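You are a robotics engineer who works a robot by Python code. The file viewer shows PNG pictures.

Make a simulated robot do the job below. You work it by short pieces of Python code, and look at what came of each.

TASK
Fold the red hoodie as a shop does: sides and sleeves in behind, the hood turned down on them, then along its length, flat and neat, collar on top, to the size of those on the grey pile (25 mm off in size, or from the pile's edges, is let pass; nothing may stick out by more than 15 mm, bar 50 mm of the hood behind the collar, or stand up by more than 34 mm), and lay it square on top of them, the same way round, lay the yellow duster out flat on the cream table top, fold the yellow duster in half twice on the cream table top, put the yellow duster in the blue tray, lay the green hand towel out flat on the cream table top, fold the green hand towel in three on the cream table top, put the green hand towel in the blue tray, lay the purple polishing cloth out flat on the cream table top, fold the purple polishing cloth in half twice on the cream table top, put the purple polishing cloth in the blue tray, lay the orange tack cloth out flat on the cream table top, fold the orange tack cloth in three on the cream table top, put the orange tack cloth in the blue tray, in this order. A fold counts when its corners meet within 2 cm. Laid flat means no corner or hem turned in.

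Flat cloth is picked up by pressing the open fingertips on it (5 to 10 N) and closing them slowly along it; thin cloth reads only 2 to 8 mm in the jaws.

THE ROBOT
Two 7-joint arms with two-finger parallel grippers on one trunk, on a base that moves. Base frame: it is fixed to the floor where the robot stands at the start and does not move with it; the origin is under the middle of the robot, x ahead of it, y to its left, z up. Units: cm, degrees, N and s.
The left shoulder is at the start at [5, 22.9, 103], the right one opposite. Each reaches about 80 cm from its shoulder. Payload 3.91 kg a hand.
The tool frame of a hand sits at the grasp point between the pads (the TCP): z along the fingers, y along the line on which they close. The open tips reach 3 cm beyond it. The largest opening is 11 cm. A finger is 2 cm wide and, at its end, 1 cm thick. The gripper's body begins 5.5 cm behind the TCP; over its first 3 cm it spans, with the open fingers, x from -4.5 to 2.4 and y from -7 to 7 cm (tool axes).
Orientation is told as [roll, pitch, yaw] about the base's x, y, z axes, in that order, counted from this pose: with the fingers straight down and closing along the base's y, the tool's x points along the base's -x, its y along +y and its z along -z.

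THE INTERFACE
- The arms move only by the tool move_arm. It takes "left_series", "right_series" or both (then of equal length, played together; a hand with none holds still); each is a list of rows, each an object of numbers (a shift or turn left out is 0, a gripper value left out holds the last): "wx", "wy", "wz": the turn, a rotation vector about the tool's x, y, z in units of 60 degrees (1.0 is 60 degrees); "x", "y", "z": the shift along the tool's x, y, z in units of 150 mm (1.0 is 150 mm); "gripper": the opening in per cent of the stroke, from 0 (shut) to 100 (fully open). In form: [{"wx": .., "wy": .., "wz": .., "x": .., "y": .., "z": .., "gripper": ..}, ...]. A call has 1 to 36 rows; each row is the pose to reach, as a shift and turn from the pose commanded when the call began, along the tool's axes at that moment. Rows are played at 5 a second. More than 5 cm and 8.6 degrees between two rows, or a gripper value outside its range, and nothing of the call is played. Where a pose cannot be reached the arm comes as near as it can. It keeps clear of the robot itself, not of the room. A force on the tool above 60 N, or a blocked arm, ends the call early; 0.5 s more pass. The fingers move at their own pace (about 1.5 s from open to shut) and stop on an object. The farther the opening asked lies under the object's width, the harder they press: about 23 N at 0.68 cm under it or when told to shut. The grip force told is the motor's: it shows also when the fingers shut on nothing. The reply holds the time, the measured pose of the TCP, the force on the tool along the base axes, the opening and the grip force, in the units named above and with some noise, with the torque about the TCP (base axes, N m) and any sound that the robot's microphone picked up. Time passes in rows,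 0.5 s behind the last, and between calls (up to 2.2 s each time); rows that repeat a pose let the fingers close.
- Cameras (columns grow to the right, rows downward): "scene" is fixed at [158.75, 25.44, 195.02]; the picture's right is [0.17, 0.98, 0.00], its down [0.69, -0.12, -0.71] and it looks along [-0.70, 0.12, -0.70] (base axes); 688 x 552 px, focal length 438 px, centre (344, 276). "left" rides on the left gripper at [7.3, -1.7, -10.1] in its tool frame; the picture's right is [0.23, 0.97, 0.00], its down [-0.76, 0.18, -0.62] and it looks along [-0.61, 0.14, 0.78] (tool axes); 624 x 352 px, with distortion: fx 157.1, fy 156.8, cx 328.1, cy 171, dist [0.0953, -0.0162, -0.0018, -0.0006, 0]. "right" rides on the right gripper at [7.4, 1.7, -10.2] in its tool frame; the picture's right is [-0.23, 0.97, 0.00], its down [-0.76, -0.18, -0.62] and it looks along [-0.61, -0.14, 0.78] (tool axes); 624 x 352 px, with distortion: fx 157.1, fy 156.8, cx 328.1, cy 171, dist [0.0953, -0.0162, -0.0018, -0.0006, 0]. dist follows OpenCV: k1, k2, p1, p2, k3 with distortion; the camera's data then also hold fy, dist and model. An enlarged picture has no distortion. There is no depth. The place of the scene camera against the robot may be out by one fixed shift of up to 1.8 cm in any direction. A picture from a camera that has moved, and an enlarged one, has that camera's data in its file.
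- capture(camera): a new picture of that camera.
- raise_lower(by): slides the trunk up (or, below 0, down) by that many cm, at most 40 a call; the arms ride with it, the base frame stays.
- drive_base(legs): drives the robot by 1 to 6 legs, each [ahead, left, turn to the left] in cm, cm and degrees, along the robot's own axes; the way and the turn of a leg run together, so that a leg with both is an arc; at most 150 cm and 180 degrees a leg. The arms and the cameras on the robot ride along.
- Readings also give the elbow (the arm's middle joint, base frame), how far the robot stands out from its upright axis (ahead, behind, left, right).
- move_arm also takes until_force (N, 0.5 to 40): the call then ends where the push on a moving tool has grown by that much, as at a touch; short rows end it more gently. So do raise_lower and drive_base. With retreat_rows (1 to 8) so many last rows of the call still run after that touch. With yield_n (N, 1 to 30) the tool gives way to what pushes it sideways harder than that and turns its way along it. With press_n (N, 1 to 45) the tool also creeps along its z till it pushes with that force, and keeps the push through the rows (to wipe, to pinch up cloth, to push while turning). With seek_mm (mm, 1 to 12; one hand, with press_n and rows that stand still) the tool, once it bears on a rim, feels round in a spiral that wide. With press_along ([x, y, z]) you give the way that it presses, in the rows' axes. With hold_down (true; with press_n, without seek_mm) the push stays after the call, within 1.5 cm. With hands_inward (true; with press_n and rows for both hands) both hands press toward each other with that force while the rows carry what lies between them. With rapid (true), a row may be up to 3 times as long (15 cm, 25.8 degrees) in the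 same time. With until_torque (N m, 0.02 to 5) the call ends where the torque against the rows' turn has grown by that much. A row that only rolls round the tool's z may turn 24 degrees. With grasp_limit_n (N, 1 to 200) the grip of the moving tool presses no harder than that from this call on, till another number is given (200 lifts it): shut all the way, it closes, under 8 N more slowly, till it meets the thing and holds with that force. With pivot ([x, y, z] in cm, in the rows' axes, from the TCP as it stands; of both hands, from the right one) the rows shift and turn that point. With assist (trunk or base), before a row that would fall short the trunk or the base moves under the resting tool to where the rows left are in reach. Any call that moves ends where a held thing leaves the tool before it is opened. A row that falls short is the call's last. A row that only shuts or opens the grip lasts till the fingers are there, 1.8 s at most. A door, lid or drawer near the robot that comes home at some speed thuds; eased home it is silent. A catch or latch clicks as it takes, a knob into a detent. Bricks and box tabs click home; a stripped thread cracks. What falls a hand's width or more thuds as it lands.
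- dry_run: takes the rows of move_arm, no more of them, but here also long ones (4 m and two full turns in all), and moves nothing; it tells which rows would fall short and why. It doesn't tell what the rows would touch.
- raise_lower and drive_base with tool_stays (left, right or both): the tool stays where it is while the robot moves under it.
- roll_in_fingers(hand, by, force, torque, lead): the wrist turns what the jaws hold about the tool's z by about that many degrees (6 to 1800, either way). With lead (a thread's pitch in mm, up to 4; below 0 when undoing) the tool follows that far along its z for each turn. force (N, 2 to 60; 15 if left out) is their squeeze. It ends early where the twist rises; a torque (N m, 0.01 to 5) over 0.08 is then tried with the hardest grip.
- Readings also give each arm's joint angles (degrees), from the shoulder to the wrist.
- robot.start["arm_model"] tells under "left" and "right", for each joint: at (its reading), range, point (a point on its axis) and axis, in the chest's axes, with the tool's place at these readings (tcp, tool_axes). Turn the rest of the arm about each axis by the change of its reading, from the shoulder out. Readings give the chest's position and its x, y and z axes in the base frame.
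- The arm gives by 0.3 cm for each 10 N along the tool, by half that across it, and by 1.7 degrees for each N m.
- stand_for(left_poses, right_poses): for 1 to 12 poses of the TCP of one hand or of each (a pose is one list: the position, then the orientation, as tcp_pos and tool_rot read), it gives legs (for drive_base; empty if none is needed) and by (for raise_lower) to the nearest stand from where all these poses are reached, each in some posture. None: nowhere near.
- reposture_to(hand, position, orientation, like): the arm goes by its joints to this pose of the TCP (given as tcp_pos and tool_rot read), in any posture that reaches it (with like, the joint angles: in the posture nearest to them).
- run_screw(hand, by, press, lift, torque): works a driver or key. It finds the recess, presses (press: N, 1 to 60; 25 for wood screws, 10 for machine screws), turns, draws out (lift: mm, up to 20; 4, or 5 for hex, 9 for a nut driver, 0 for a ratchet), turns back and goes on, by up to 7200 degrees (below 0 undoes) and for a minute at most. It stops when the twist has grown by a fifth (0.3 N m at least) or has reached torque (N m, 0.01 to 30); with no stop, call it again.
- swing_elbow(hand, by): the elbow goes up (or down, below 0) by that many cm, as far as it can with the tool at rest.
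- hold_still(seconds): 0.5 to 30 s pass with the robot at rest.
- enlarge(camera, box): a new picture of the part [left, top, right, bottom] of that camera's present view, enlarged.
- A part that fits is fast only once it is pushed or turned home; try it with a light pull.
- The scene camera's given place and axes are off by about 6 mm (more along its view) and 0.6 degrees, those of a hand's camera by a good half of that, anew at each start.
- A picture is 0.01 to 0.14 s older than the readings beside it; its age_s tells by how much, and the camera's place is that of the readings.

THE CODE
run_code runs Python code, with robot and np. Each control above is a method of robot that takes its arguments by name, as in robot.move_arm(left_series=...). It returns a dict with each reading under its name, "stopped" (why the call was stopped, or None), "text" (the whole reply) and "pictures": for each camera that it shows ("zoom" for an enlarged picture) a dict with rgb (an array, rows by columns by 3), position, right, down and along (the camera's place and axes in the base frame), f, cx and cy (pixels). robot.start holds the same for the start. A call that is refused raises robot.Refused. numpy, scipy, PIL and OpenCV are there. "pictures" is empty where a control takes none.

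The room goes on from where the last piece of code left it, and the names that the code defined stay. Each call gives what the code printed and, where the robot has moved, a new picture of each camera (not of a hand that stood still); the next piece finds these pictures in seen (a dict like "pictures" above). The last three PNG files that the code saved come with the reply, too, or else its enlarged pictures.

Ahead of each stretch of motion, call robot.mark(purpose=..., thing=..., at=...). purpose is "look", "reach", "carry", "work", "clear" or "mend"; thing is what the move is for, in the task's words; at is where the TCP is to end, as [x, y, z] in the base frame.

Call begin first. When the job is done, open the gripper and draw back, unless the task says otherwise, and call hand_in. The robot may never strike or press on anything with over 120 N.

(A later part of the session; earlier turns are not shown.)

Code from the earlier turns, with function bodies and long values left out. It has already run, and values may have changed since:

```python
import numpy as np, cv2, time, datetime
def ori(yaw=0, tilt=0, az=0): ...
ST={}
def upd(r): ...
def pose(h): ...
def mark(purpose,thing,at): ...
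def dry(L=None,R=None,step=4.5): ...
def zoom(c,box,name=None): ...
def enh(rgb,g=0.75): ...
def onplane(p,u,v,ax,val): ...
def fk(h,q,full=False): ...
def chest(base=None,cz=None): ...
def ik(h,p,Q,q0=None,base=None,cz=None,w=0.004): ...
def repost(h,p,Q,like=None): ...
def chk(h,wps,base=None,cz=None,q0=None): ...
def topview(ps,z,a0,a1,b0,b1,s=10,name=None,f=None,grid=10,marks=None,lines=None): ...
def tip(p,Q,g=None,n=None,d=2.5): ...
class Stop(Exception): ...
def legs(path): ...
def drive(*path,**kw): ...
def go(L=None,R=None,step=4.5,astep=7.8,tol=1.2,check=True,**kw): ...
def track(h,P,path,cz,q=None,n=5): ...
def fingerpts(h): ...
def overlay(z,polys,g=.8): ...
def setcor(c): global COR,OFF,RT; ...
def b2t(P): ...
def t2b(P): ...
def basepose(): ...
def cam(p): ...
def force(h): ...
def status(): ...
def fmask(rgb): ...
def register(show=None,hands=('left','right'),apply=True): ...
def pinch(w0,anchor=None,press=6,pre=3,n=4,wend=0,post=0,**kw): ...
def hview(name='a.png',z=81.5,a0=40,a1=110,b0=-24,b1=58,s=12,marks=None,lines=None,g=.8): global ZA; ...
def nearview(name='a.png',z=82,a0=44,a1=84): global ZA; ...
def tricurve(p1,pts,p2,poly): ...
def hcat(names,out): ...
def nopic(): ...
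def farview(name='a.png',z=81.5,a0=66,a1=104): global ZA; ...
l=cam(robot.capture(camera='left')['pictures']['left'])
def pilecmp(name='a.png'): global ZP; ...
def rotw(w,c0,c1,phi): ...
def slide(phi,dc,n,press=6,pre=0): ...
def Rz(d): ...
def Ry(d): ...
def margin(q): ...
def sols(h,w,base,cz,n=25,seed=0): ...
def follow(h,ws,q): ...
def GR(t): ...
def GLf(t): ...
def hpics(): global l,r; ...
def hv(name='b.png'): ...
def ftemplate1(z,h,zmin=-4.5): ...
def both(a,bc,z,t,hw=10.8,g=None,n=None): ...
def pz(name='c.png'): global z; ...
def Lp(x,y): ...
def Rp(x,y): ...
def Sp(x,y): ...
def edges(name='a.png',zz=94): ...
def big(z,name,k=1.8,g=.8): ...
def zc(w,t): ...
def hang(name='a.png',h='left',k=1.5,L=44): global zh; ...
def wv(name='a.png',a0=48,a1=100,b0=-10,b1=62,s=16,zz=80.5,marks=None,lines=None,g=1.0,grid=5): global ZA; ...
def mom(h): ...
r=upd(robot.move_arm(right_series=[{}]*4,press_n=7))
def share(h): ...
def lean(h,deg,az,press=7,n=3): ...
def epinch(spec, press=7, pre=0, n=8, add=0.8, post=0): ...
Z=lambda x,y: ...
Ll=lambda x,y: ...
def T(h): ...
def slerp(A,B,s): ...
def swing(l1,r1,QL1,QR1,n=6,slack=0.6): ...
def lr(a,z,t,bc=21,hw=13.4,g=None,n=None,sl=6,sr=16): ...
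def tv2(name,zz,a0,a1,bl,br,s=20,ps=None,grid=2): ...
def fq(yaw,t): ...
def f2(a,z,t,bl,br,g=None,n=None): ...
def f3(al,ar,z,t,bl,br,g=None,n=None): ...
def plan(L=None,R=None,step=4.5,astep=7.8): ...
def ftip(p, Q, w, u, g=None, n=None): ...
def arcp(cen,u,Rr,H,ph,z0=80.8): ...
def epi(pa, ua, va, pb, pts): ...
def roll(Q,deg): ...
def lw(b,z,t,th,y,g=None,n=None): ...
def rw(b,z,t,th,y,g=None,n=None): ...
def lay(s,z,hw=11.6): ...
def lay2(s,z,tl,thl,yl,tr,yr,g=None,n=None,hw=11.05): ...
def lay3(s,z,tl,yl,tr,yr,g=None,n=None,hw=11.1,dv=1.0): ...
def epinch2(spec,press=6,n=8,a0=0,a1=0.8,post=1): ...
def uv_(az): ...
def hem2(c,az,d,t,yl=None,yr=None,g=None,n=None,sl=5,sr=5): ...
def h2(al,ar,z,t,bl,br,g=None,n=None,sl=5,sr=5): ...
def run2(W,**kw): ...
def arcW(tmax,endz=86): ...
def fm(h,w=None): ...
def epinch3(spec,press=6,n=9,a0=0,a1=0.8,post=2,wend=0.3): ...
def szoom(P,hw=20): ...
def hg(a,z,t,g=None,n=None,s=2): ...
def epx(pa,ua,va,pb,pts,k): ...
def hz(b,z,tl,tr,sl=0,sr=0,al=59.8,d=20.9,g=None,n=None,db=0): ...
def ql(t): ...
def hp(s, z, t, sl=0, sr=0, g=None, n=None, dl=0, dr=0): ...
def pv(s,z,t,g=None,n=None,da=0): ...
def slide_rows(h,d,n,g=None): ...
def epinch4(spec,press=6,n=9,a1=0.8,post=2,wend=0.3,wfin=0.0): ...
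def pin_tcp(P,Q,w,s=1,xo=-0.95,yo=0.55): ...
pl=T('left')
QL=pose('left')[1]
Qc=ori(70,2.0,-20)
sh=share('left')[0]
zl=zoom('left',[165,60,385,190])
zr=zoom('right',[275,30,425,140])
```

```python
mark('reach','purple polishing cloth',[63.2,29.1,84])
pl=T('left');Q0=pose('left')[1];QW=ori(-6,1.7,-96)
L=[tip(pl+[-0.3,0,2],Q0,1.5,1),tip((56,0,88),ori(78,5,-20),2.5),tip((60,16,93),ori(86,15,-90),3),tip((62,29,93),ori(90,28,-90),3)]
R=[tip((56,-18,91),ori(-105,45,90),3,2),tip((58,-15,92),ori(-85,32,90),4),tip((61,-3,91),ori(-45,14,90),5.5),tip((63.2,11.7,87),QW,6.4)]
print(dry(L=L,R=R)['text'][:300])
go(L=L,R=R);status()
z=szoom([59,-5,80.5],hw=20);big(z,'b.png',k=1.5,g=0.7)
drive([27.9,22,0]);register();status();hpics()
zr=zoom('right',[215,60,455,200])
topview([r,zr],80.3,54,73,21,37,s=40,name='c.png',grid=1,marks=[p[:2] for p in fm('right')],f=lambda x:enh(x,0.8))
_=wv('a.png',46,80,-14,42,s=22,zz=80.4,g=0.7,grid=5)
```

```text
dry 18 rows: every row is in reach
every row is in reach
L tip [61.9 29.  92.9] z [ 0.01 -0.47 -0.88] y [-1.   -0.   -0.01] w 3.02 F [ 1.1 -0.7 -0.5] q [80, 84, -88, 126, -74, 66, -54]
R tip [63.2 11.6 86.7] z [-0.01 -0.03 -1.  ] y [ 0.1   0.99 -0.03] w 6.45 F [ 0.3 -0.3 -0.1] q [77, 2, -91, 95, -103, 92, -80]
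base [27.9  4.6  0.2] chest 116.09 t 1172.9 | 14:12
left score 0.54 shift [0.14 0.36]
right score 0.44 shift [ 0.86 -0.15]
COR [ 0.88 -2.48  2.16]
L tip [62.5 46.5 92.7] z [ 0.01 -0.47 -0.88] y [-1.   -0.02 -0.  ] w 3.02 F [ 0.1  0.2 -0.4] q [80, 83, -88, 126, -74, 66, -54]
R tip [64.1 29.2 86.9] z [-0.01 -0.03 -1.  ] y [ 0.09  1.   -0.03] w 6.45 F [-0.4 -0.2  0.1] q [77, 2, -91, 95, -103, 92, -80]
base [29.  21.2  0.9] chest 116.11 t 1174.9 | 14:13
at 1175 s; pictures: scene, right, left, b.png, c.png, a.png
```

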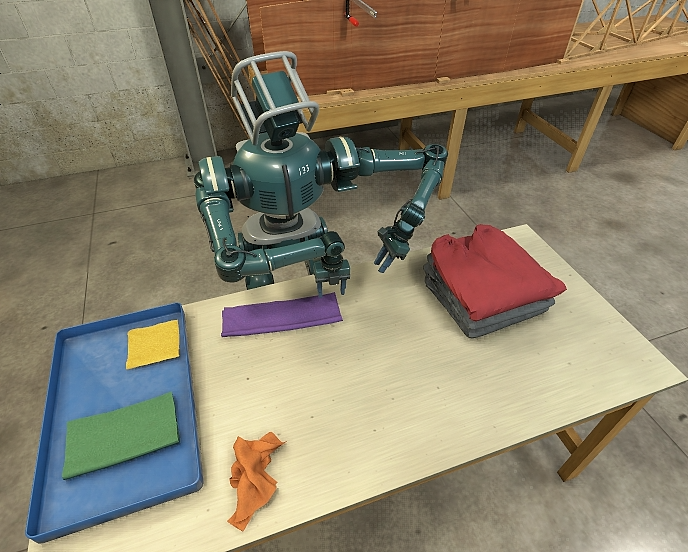

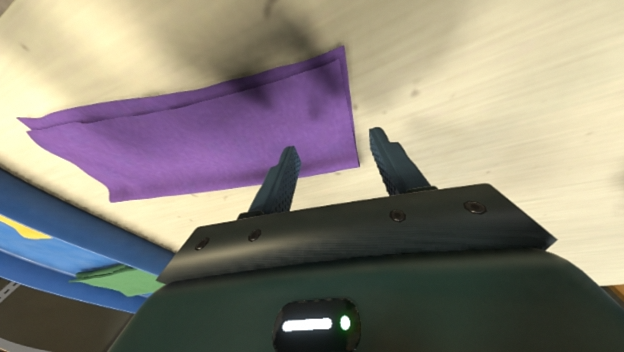

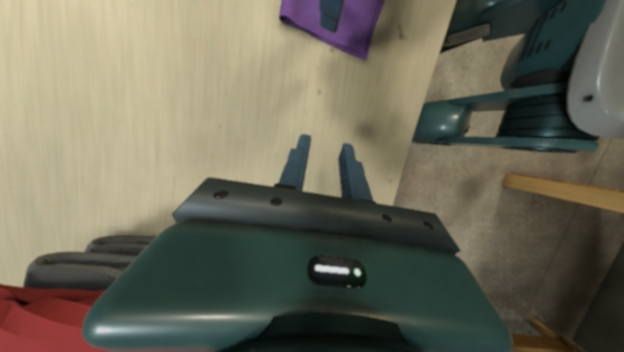

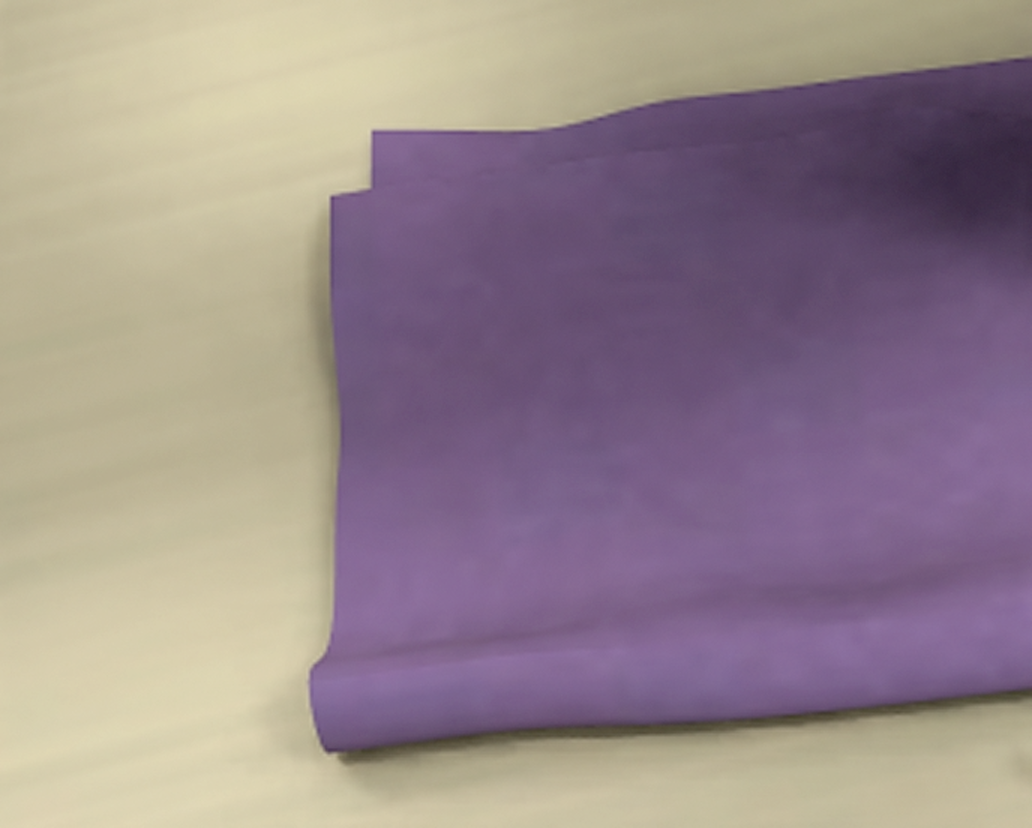

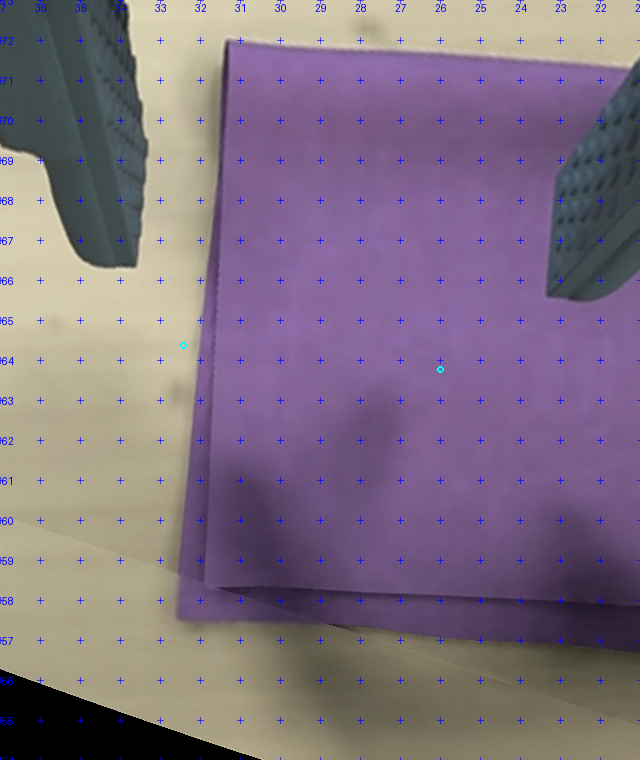

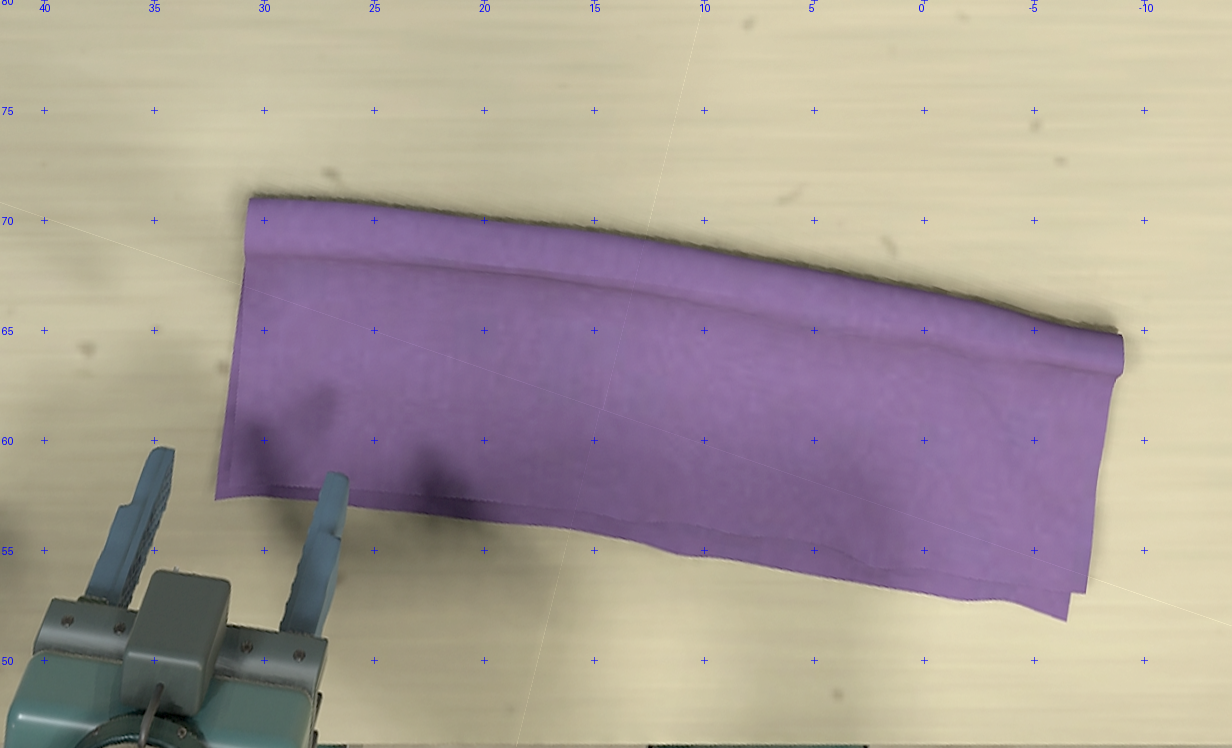

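```python
mark('mend','purple polishing cloth',[54.4,-5.7,84])
drive([21,21,0]);register()
Qe=ori(-100,2.0,-10)
R=[tip((56,15,89),ori(-40),5),tip((55,0,87),ori(-85),3.2),tip((54.4,-5.7,83),Qe,2.8)]
print(dry(R=R)['text'][:300])
go(R=R);status();hpics()
zr=zoom('right',[255,70,455,200])
topview([r,zr],80.3,48,68,-12,3,s=40,name='c.png',grid=1,marks=[p[:2] for p in fm('right')],f=lambda x:enh(x,0.8));print(fm('right'))
```

```text
left score 0.57 shift [-0.33  0.56]
right score 0.49 shift [-0.28  0.21]
COR [ 0.6  -2.14  2.2 ]
dry 13 rows: every row is in reach
every row is in reach
L tip [54.5 46.1 92.7] z [ 0.   -0.47 -0.88] y [-1.  0. -0.] w 3.02 F [ 0.   0.4 -0.1] q [80, 83, -88, 126, -74, 66, -54]
R tip [54.2 -5.7 83.1] z [ 0.03 -0.01 -1.  ] y [ 0.98 -0.17  0.03] w 2.85 F [ 0.2  0.9 -0.5] q [63, 70, -85, 127, -112, 79, -20]
base [20.3 21.4 -0.3] chest 116.07 t 1179.2 | 14:14
[array([52.85329243, -5.45065021, 82.51442178]), array([55.65814442, -5.94701361, 82.60891346])]
at 1179 s; pictures: scene, right, left, c.png
```

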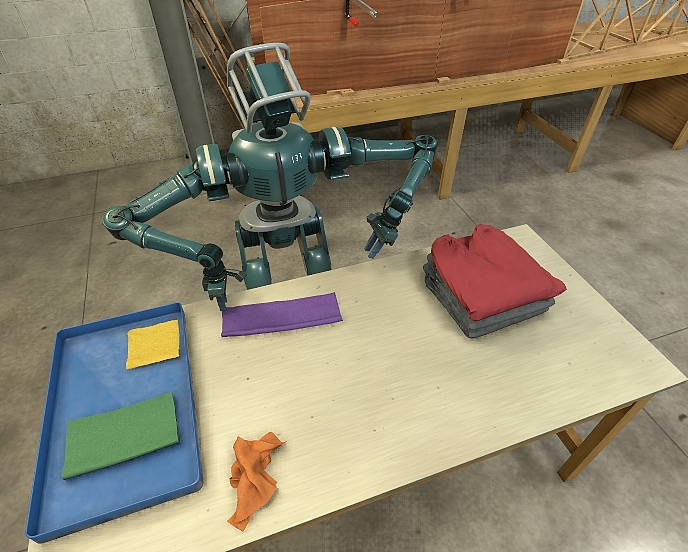

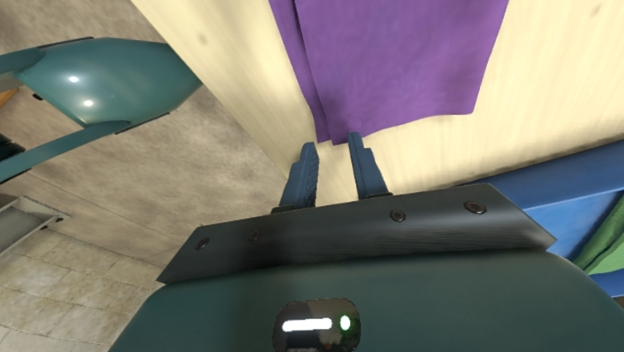

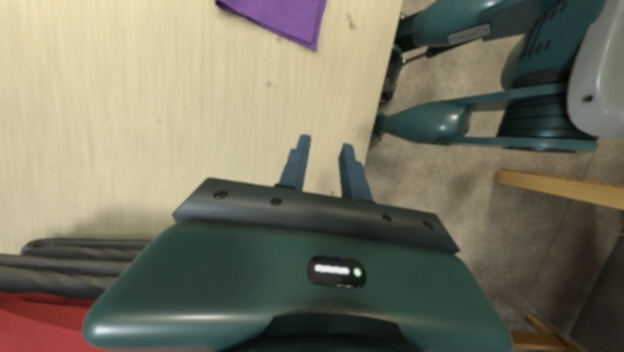

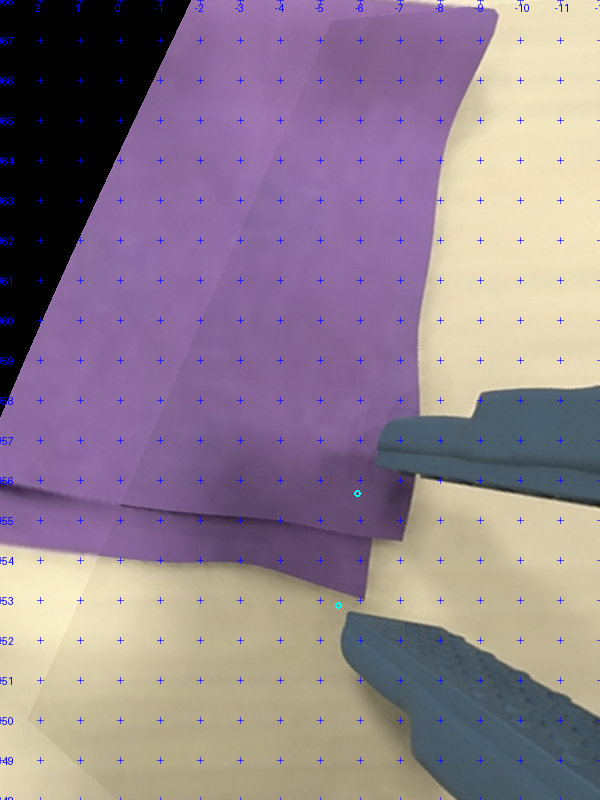

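```python
go(R=[tip((55.75,-5.45,82.0),Qe,2.8),tip((55.85,-5.45,81.1),Qe,2.8)],step=1.2)
r_=upd(robot.move_arm(right_series=[{}]*4,press_n=6.5));status();print(share('right'),fm('right'));hpics()
zr=zoom('right',[275,90,395,180])
topview([r,zr],80.3,50,62,-10,1,s=55,name='c.png',grid=1,marks=[p[:2] for p in fm('right')],f=lambda x:enh(x,0.8))
```

```text
L tip [54.4 46.1 92.7] z [ 0.   -0.47 -0.88] y [-1.  0. -0.] w 3.02 F [-0.4  0.3  0.6] q [80, 83, -88, 126, -74, 66, -54]
R tip [56.  -5.4 80.8] z [ 0.04  0.   -1.  ] y [ 0.98 -0.17  0.03] w 2.85 F [ 0.3 -1.6  8.5] q [61, 66, -85, 122, -114, 77, -22]
base [20.3 21.4 -0.3] chest 116.08 t 1181.0 | 14:14
(array([-1.05,  0.58, -0.04]), 8.5) [array([54.60043251, -5.13498353, 80.27217001]), array([57.40493924, -5.63232594, 80.37163115])]
at 1181 s; pictures: scene, right, c.png
```

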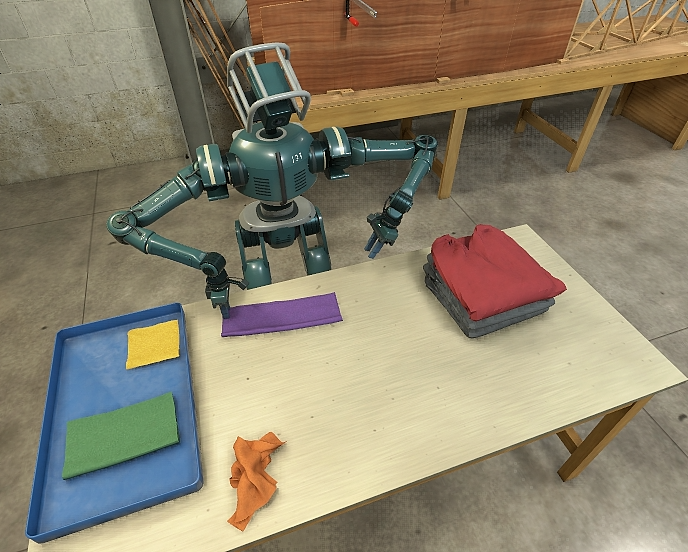

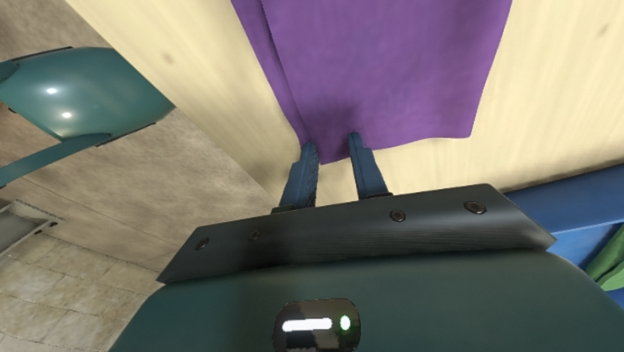

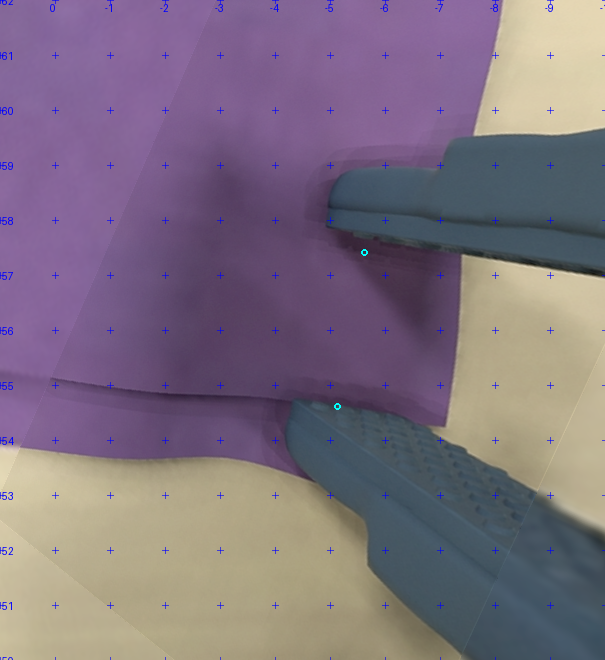

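```python
r_=epinch4({'right':(2.85,[0.98,-0.17,0])},press=7,n=7,a1=1.0,post=2,wend=0.25,wfin=0.0);print(share('right'),ST['right_width'])
pr=T('right');Q0=pose('right')[1]
go(R=[tip(pr+[-0.2,0,1.5],Q0,0),tip(pr+[-0.6,0.3,4],Q0,0)],step=1.5);status();hpics()
zr=zoom('right',[255,70,455,200]);big(zr,'a.png',k=2,g=0.8)
z=szoom([59,-4,82],hw=22);big(z,'b.png',k=1.5,g=0.7)
```

```text
(array([0.73, 0.02, 0.04]), 7.1) 0.01
L tip [54.4 46.1 92.8] z [ 0.   -0.47 -0.88] y [-1.  0. -0.] w 3.02 F [-0.9  0.6  0.7] q [80, 83, -88, 126, -74, 66, -54]
R tip [56.6 -5.4 84.4] z [ 0.06 -0.01 -1.  ] y [ 0.98 -0.17  0.06] w 0.01 F [-0.3  0.1 -0.1] q [64, 68, -82, 125, -110, 81, -22]
base [20.3 21.4 -0.3] chest 116.09 t 1184.4 | 14:14
at 1184 s; pictures: scene, right, a.png, b.png
```

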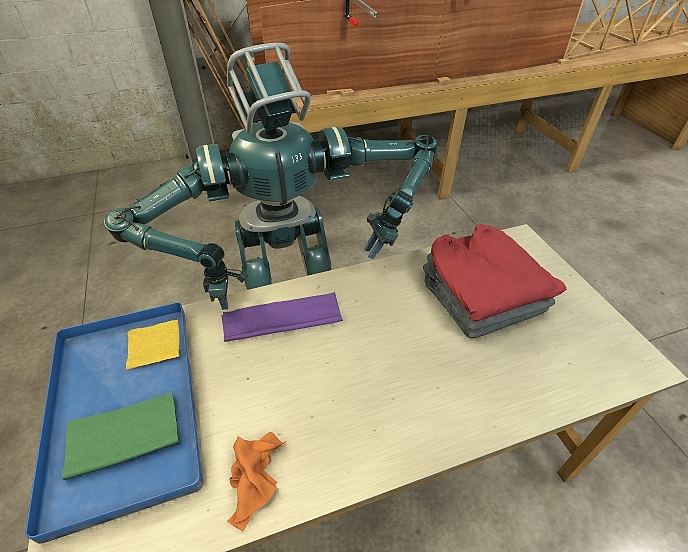

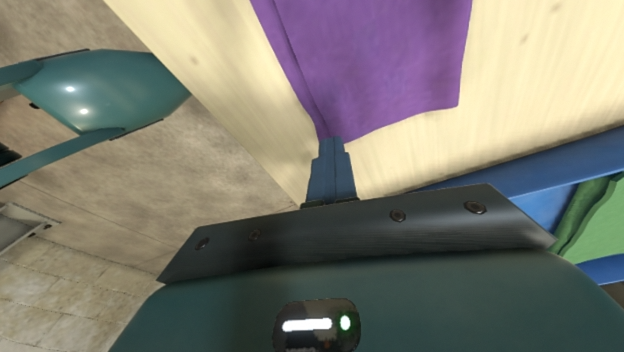

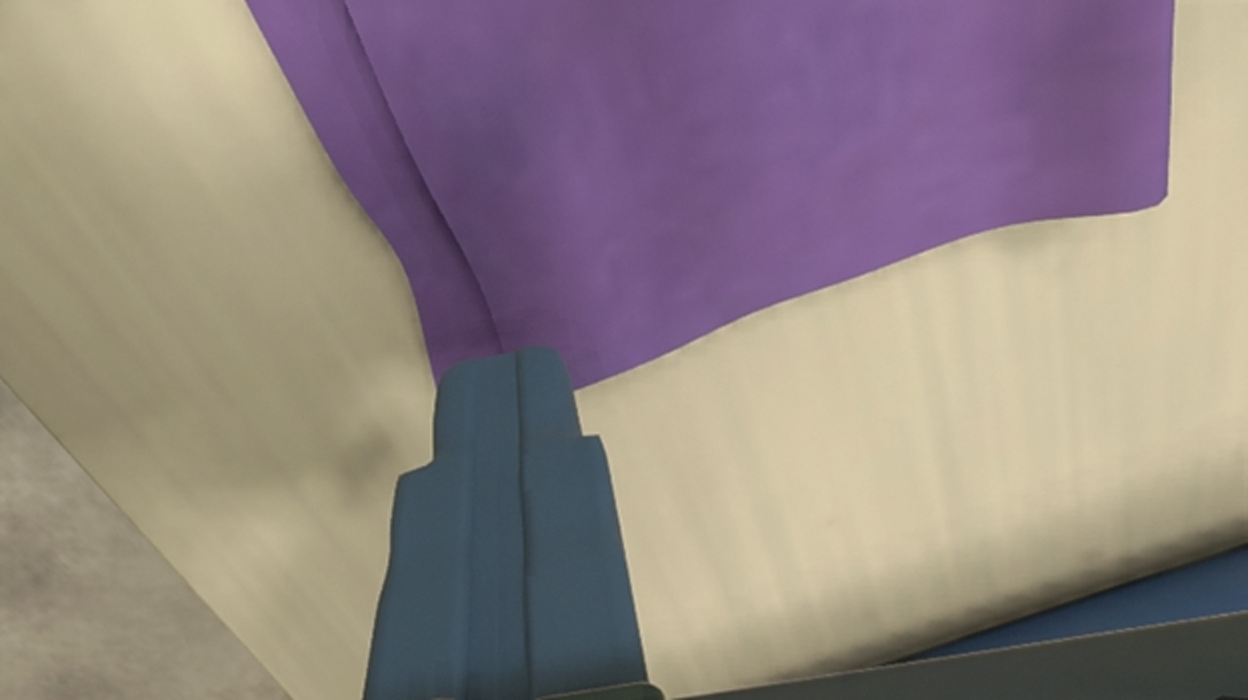

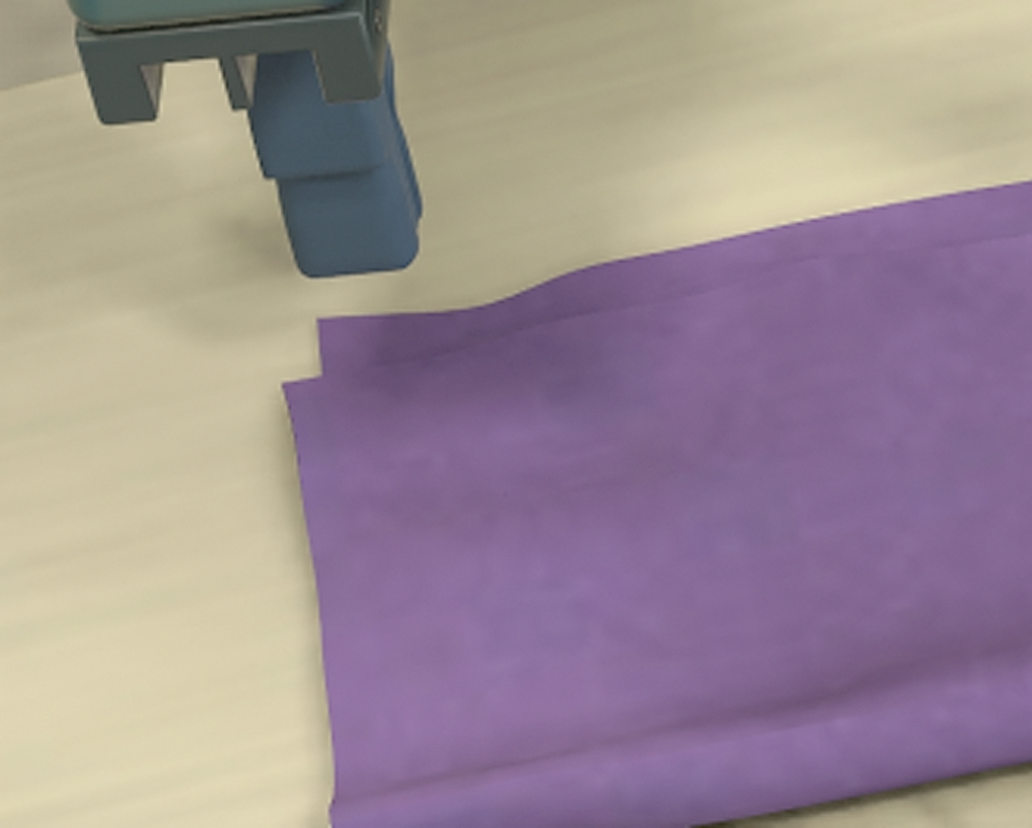

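```python
Qe=ori(-96,0.9,-6)
go(R=[tip((57.6,-5.4,83.6),Qe,3.0,4)],step=1.5);status();hpics()
zr=zoom('right',[255,70,455,200])
topview([r,zr],80.3,51,71,-12,3,s=40,name='c.png',grid=1,marks=[p[:2] for p in fm('right')],f=lambda x:enh(x,0.8));print(fm('right'))
_=wv('a.png',46,80,-14,42,s=22,zz=80.4,g=0.7,grid=5)
```

```text
L tip [54.4 46.1 92.8] z [ 0.   -0.47 -0.88] y [-1.  0. -0.] w 3.02 F [ 0.1 -0.7 -0.1] q [80, 83, -88, 126, -74, 66, -54]
R tip [57.7 -5.4 83.7] z [ 0.01  0.   -1.  ] y [ 0.99 -0.11  0.01] w 3.02 F [-0.2 -0.4 -0.1] q [64, 65, -82, 120, -108, 82, -28]
base [20.3 21.4 -0.3] chest 116.1 t 1185.6 | 14:15
[array([56.18666248, -5.24242071, 83.14435669]), array([59.18915569, -5.56558381, 83.17598143])]
at 1186 s; pictures: scene, right, c.png, a.png
```

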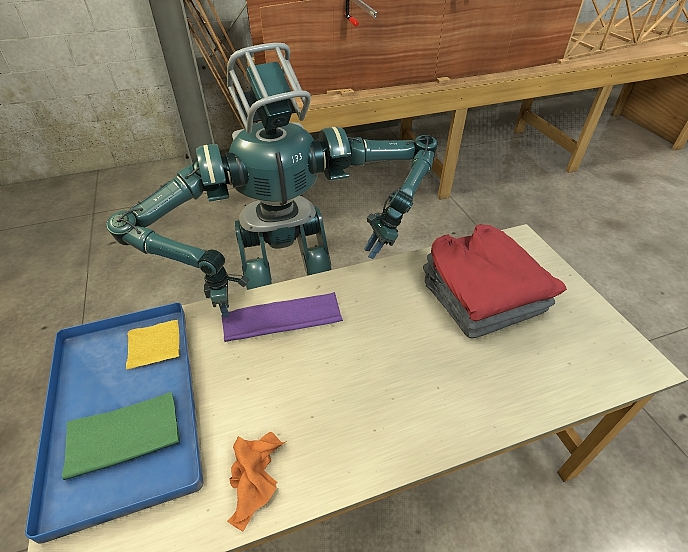

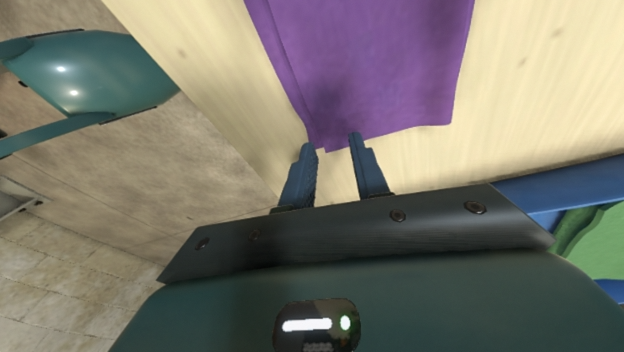

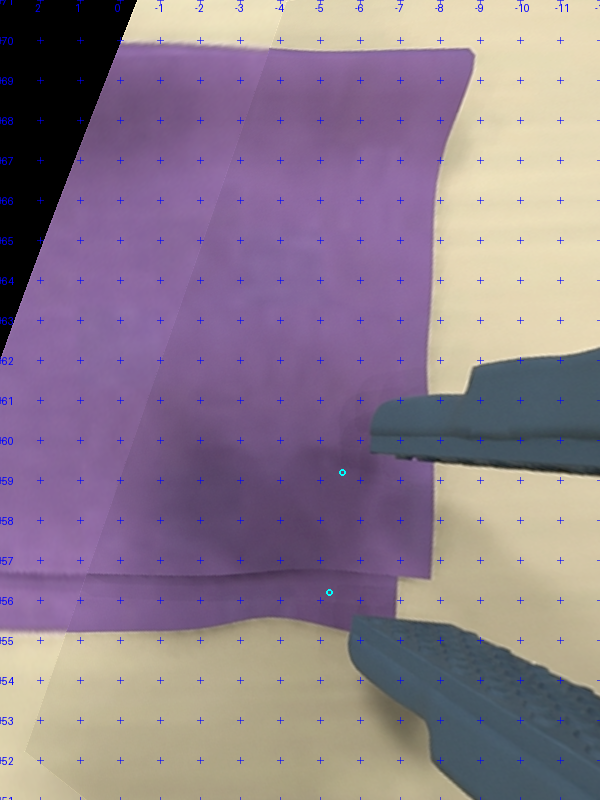

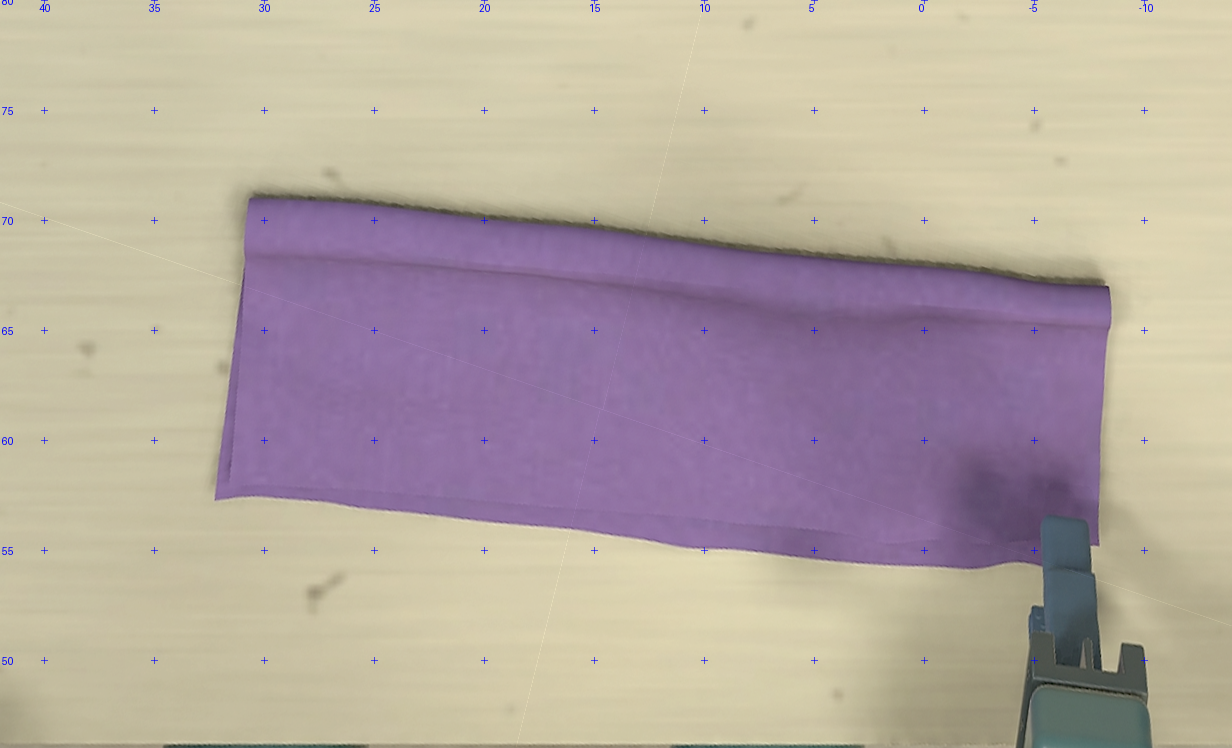

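```python
Qe=ori(-92,1.2,-2)
go(R=[tip((57.65,-6.3,82.0),Qe,3.0),tip((57.65,-6.3,81.1),Qe,3.0)],step=1.2)
r_=upd(robot.move_arm(right_series=[{}]*4,press_n=9));status();print(share('right'),fm('right'));hpics()
zr=zoom('right',[275,90,395,180])
topview([r,zr],80.3,52,64,-11,0,s=55,name='c.png',grid=1,marks=[p[:2] for p in fm('right')],f=lambda x:enh(x,0.8))
```

```text
L tip [54.4 46.2 92.7] z [ 0.   -0.47 -0.88] y [-1.  0. -0.] w 3.02 F [-0.3  0.1 -1.1] q [80, 83, -88, 126, -74, 66, -54]
R tip [57.6 -6.3 80.7] z [ 0.03 -0.   -1.  ] y [ 1.   -0.03  0.03] w 3.02 F [-1.4 -0.9  9.4] q [61, 65, -84, 118, -112, 77, -34]
base [20.3 21.4 -0.3] chest 116.07 t 1187.7 | 14:15
(array([-0.67,  0.53, -0.02]), 9.4) [array([56.13853845, -6.25582047, 80.18150083]), array([59.15594334, -6.35286768, 80.26055522])]
at 1188 s; pictures: scene, right, c.png
```

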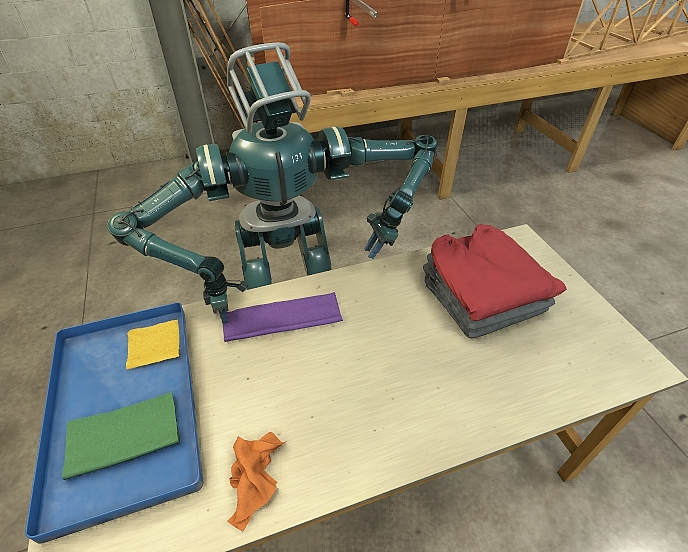

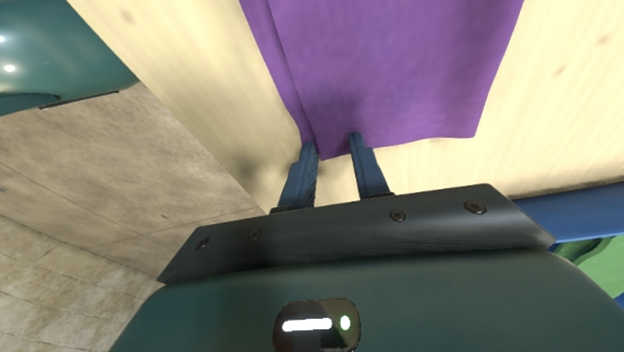

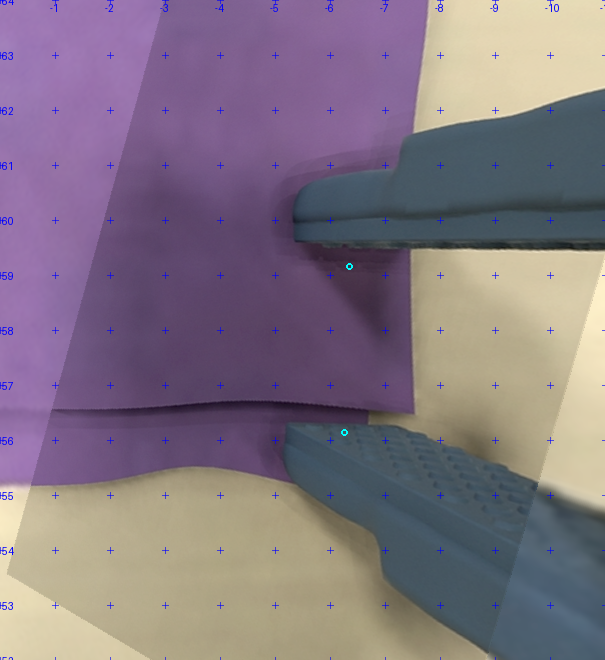

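```python
r_=lean('right',1.5,178,press=9,n=3);status();print(share('right'),fm('right'))
```

```text
L tip [54.4 46.2 92.8] z [ 0.   -0.47 -0.88] y [-1.  0. -0.] w 3.02 F [-0.1  0.2 -0.4] q [80, 83, -88, 126, -74, 66, -54]
R tip [57.7 -6.2 80.8] z [ 0. -0. -1.] y [ 1.   -0.03  0.  ] w 2.96 F [-1.5 -0.4  9.6] q [62, 65, -84, 117, -110, 78, -34]
base [20.3 21.4 -0.3] chest 116.06 t 1188.5 | 14:16
(array([ 1.78, -0.13,  0.  ]), 9.6) [array([56.25781042, -6.15837469, 80.25742606]), array([59.21627644, -6.25351726, 80.26259222])]
at 1189 s; pictures: scene
```

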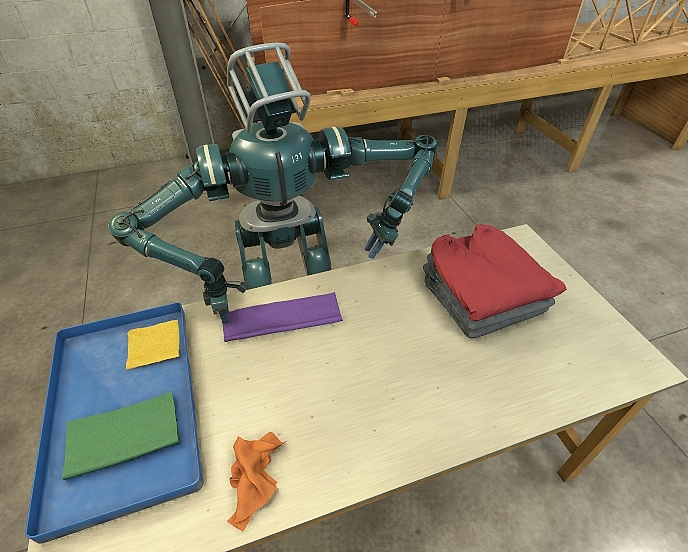

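```python
r_=epinch3({'right':(3.0,[1,-0.03,0])},press=9,n=8,a0=0.5,a1=2.3,post=2,wend=0.25);status();print(share('right'));hpics()
zr=zoom('right',[255,70,455,200]);big(zr,'a.png',k=2,g=0.8)
z=szoom([59,-4,82],hw=22);big(z,'b.png',k=1.5,g=0.7)
```

```text
L tip [54.4 46.2 92.8] z [ 0.   -0.47 -0.88] y [-1.  0. -0.] w 3.02 F [ 0.3 -0.  -0.3] q [80, 83, -88, 126, -74, 66, -54]
R tip [59.  -6.3 80.7] z [ 0.04  0.   -1.  ] y [ 1.   -0.03  0.04] w 0.23 F [-0.9  0.1  8.4] q [62, 64, -84, 116, -112, 77, -35]
base [20.3 21.4 -0.3] chest 116.06 t 1190.9 | 14:16
(array([-0.32,  0.62, -0.01]), 8.4)
at 1191 s; pictures: scene, right, a.png, b.png
```

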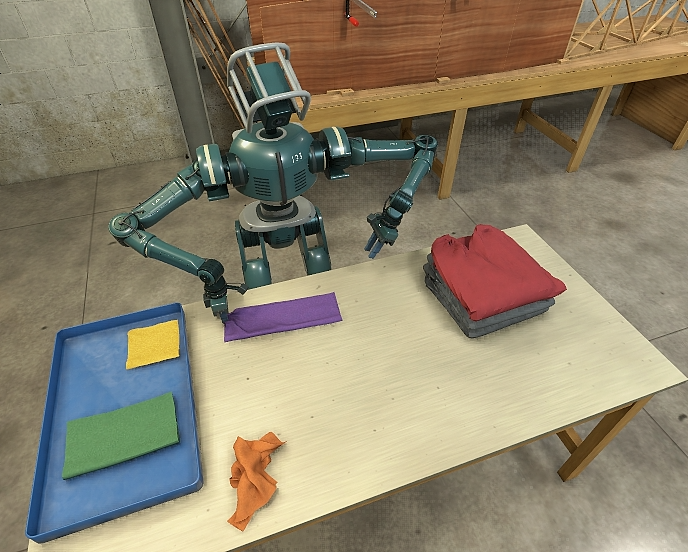

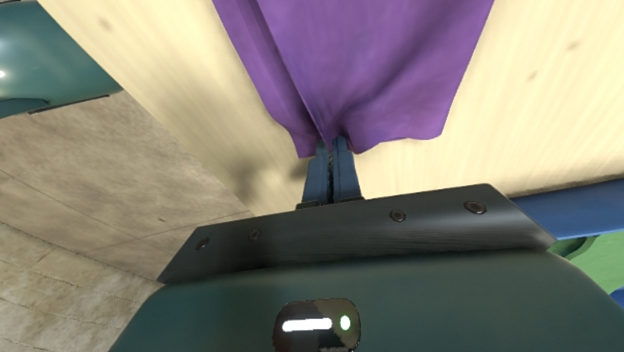

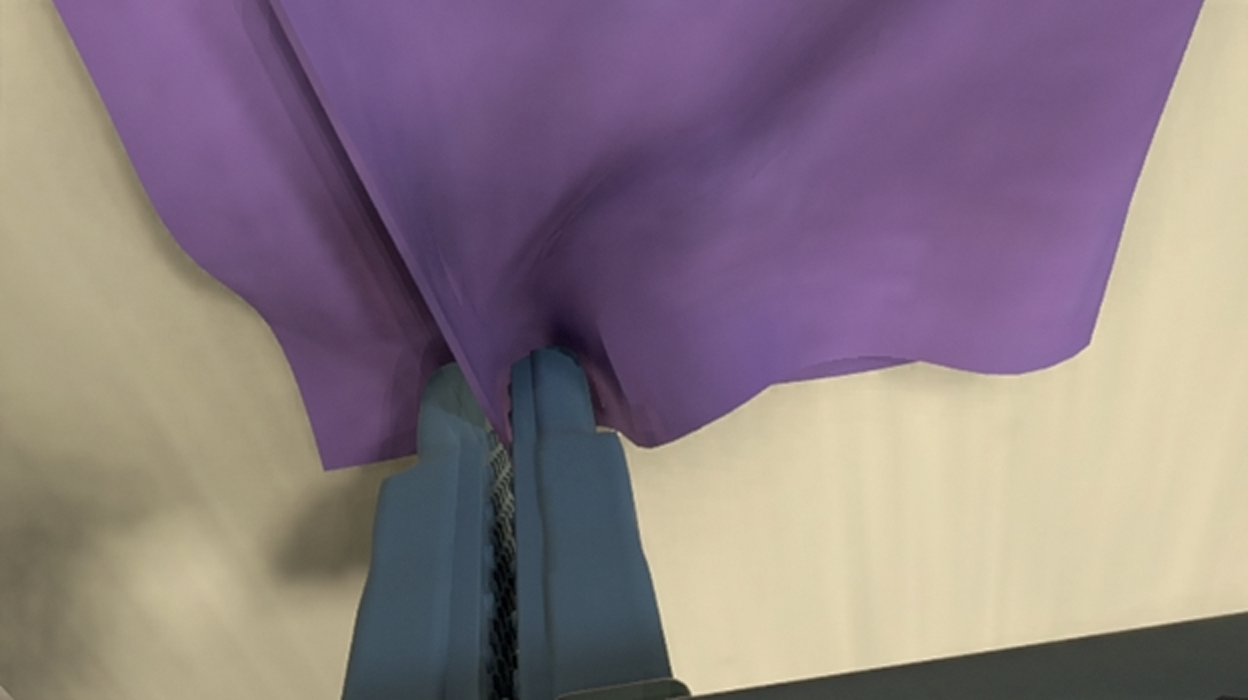

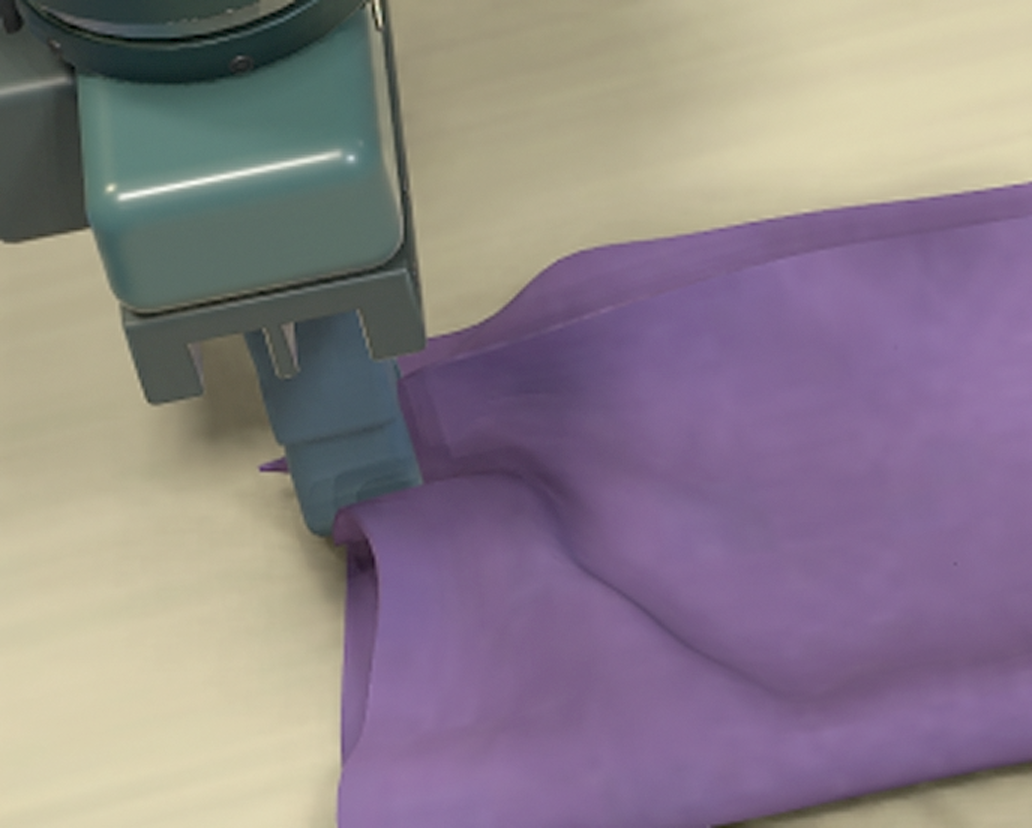

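```python
pr=T('right');Q0=pose('right')[1]
Qa=ori(-92,8,-2)
go(R=[tip(pr+[-0.2,0,1.5],Q0,0),tip((58.2,-5.8,85),Q0,0),tip((59.2,-5,88.5),Qa,0),tip((61.3,-4.2,91.6),Qa,0)],step=2);status();hpics()
zr=zoom('right',[215,40,475,200]);big(zr,'a.png',k=2,g=0.8)
z=szoom([60,8,84],hw=55);big(z,'b.png',k=1.6,g=0.7)
topview([r,zr],80.3,50,74,-12,8,s=32,name='c.png',grid=2,f=lambda x:enh(x,0.8))
```

```text
L tip [54.4 46.1 92.8] z [ 0.   -0.47 -0.88] y [-1.  0. -0.] w 3.02 F [-0.6 -0.2  0.4] q [80, 83, -88, 126, -74, 66, -54]
R tip [61.1 -4.1 91.3] z [ 0.14 -0.01 -0.99] y [ 0.99 -0.04  0.14] w 0.23 F [-1.   0.1 -0.6] q [71, 63, -76, 122, -105, 88, -30]
base [20.3 21.4 -0.3] chest 116.04 t 1192.9 | 14:16
at 1193 s; pictures: scene, right, a.png, b.png, c.png
```

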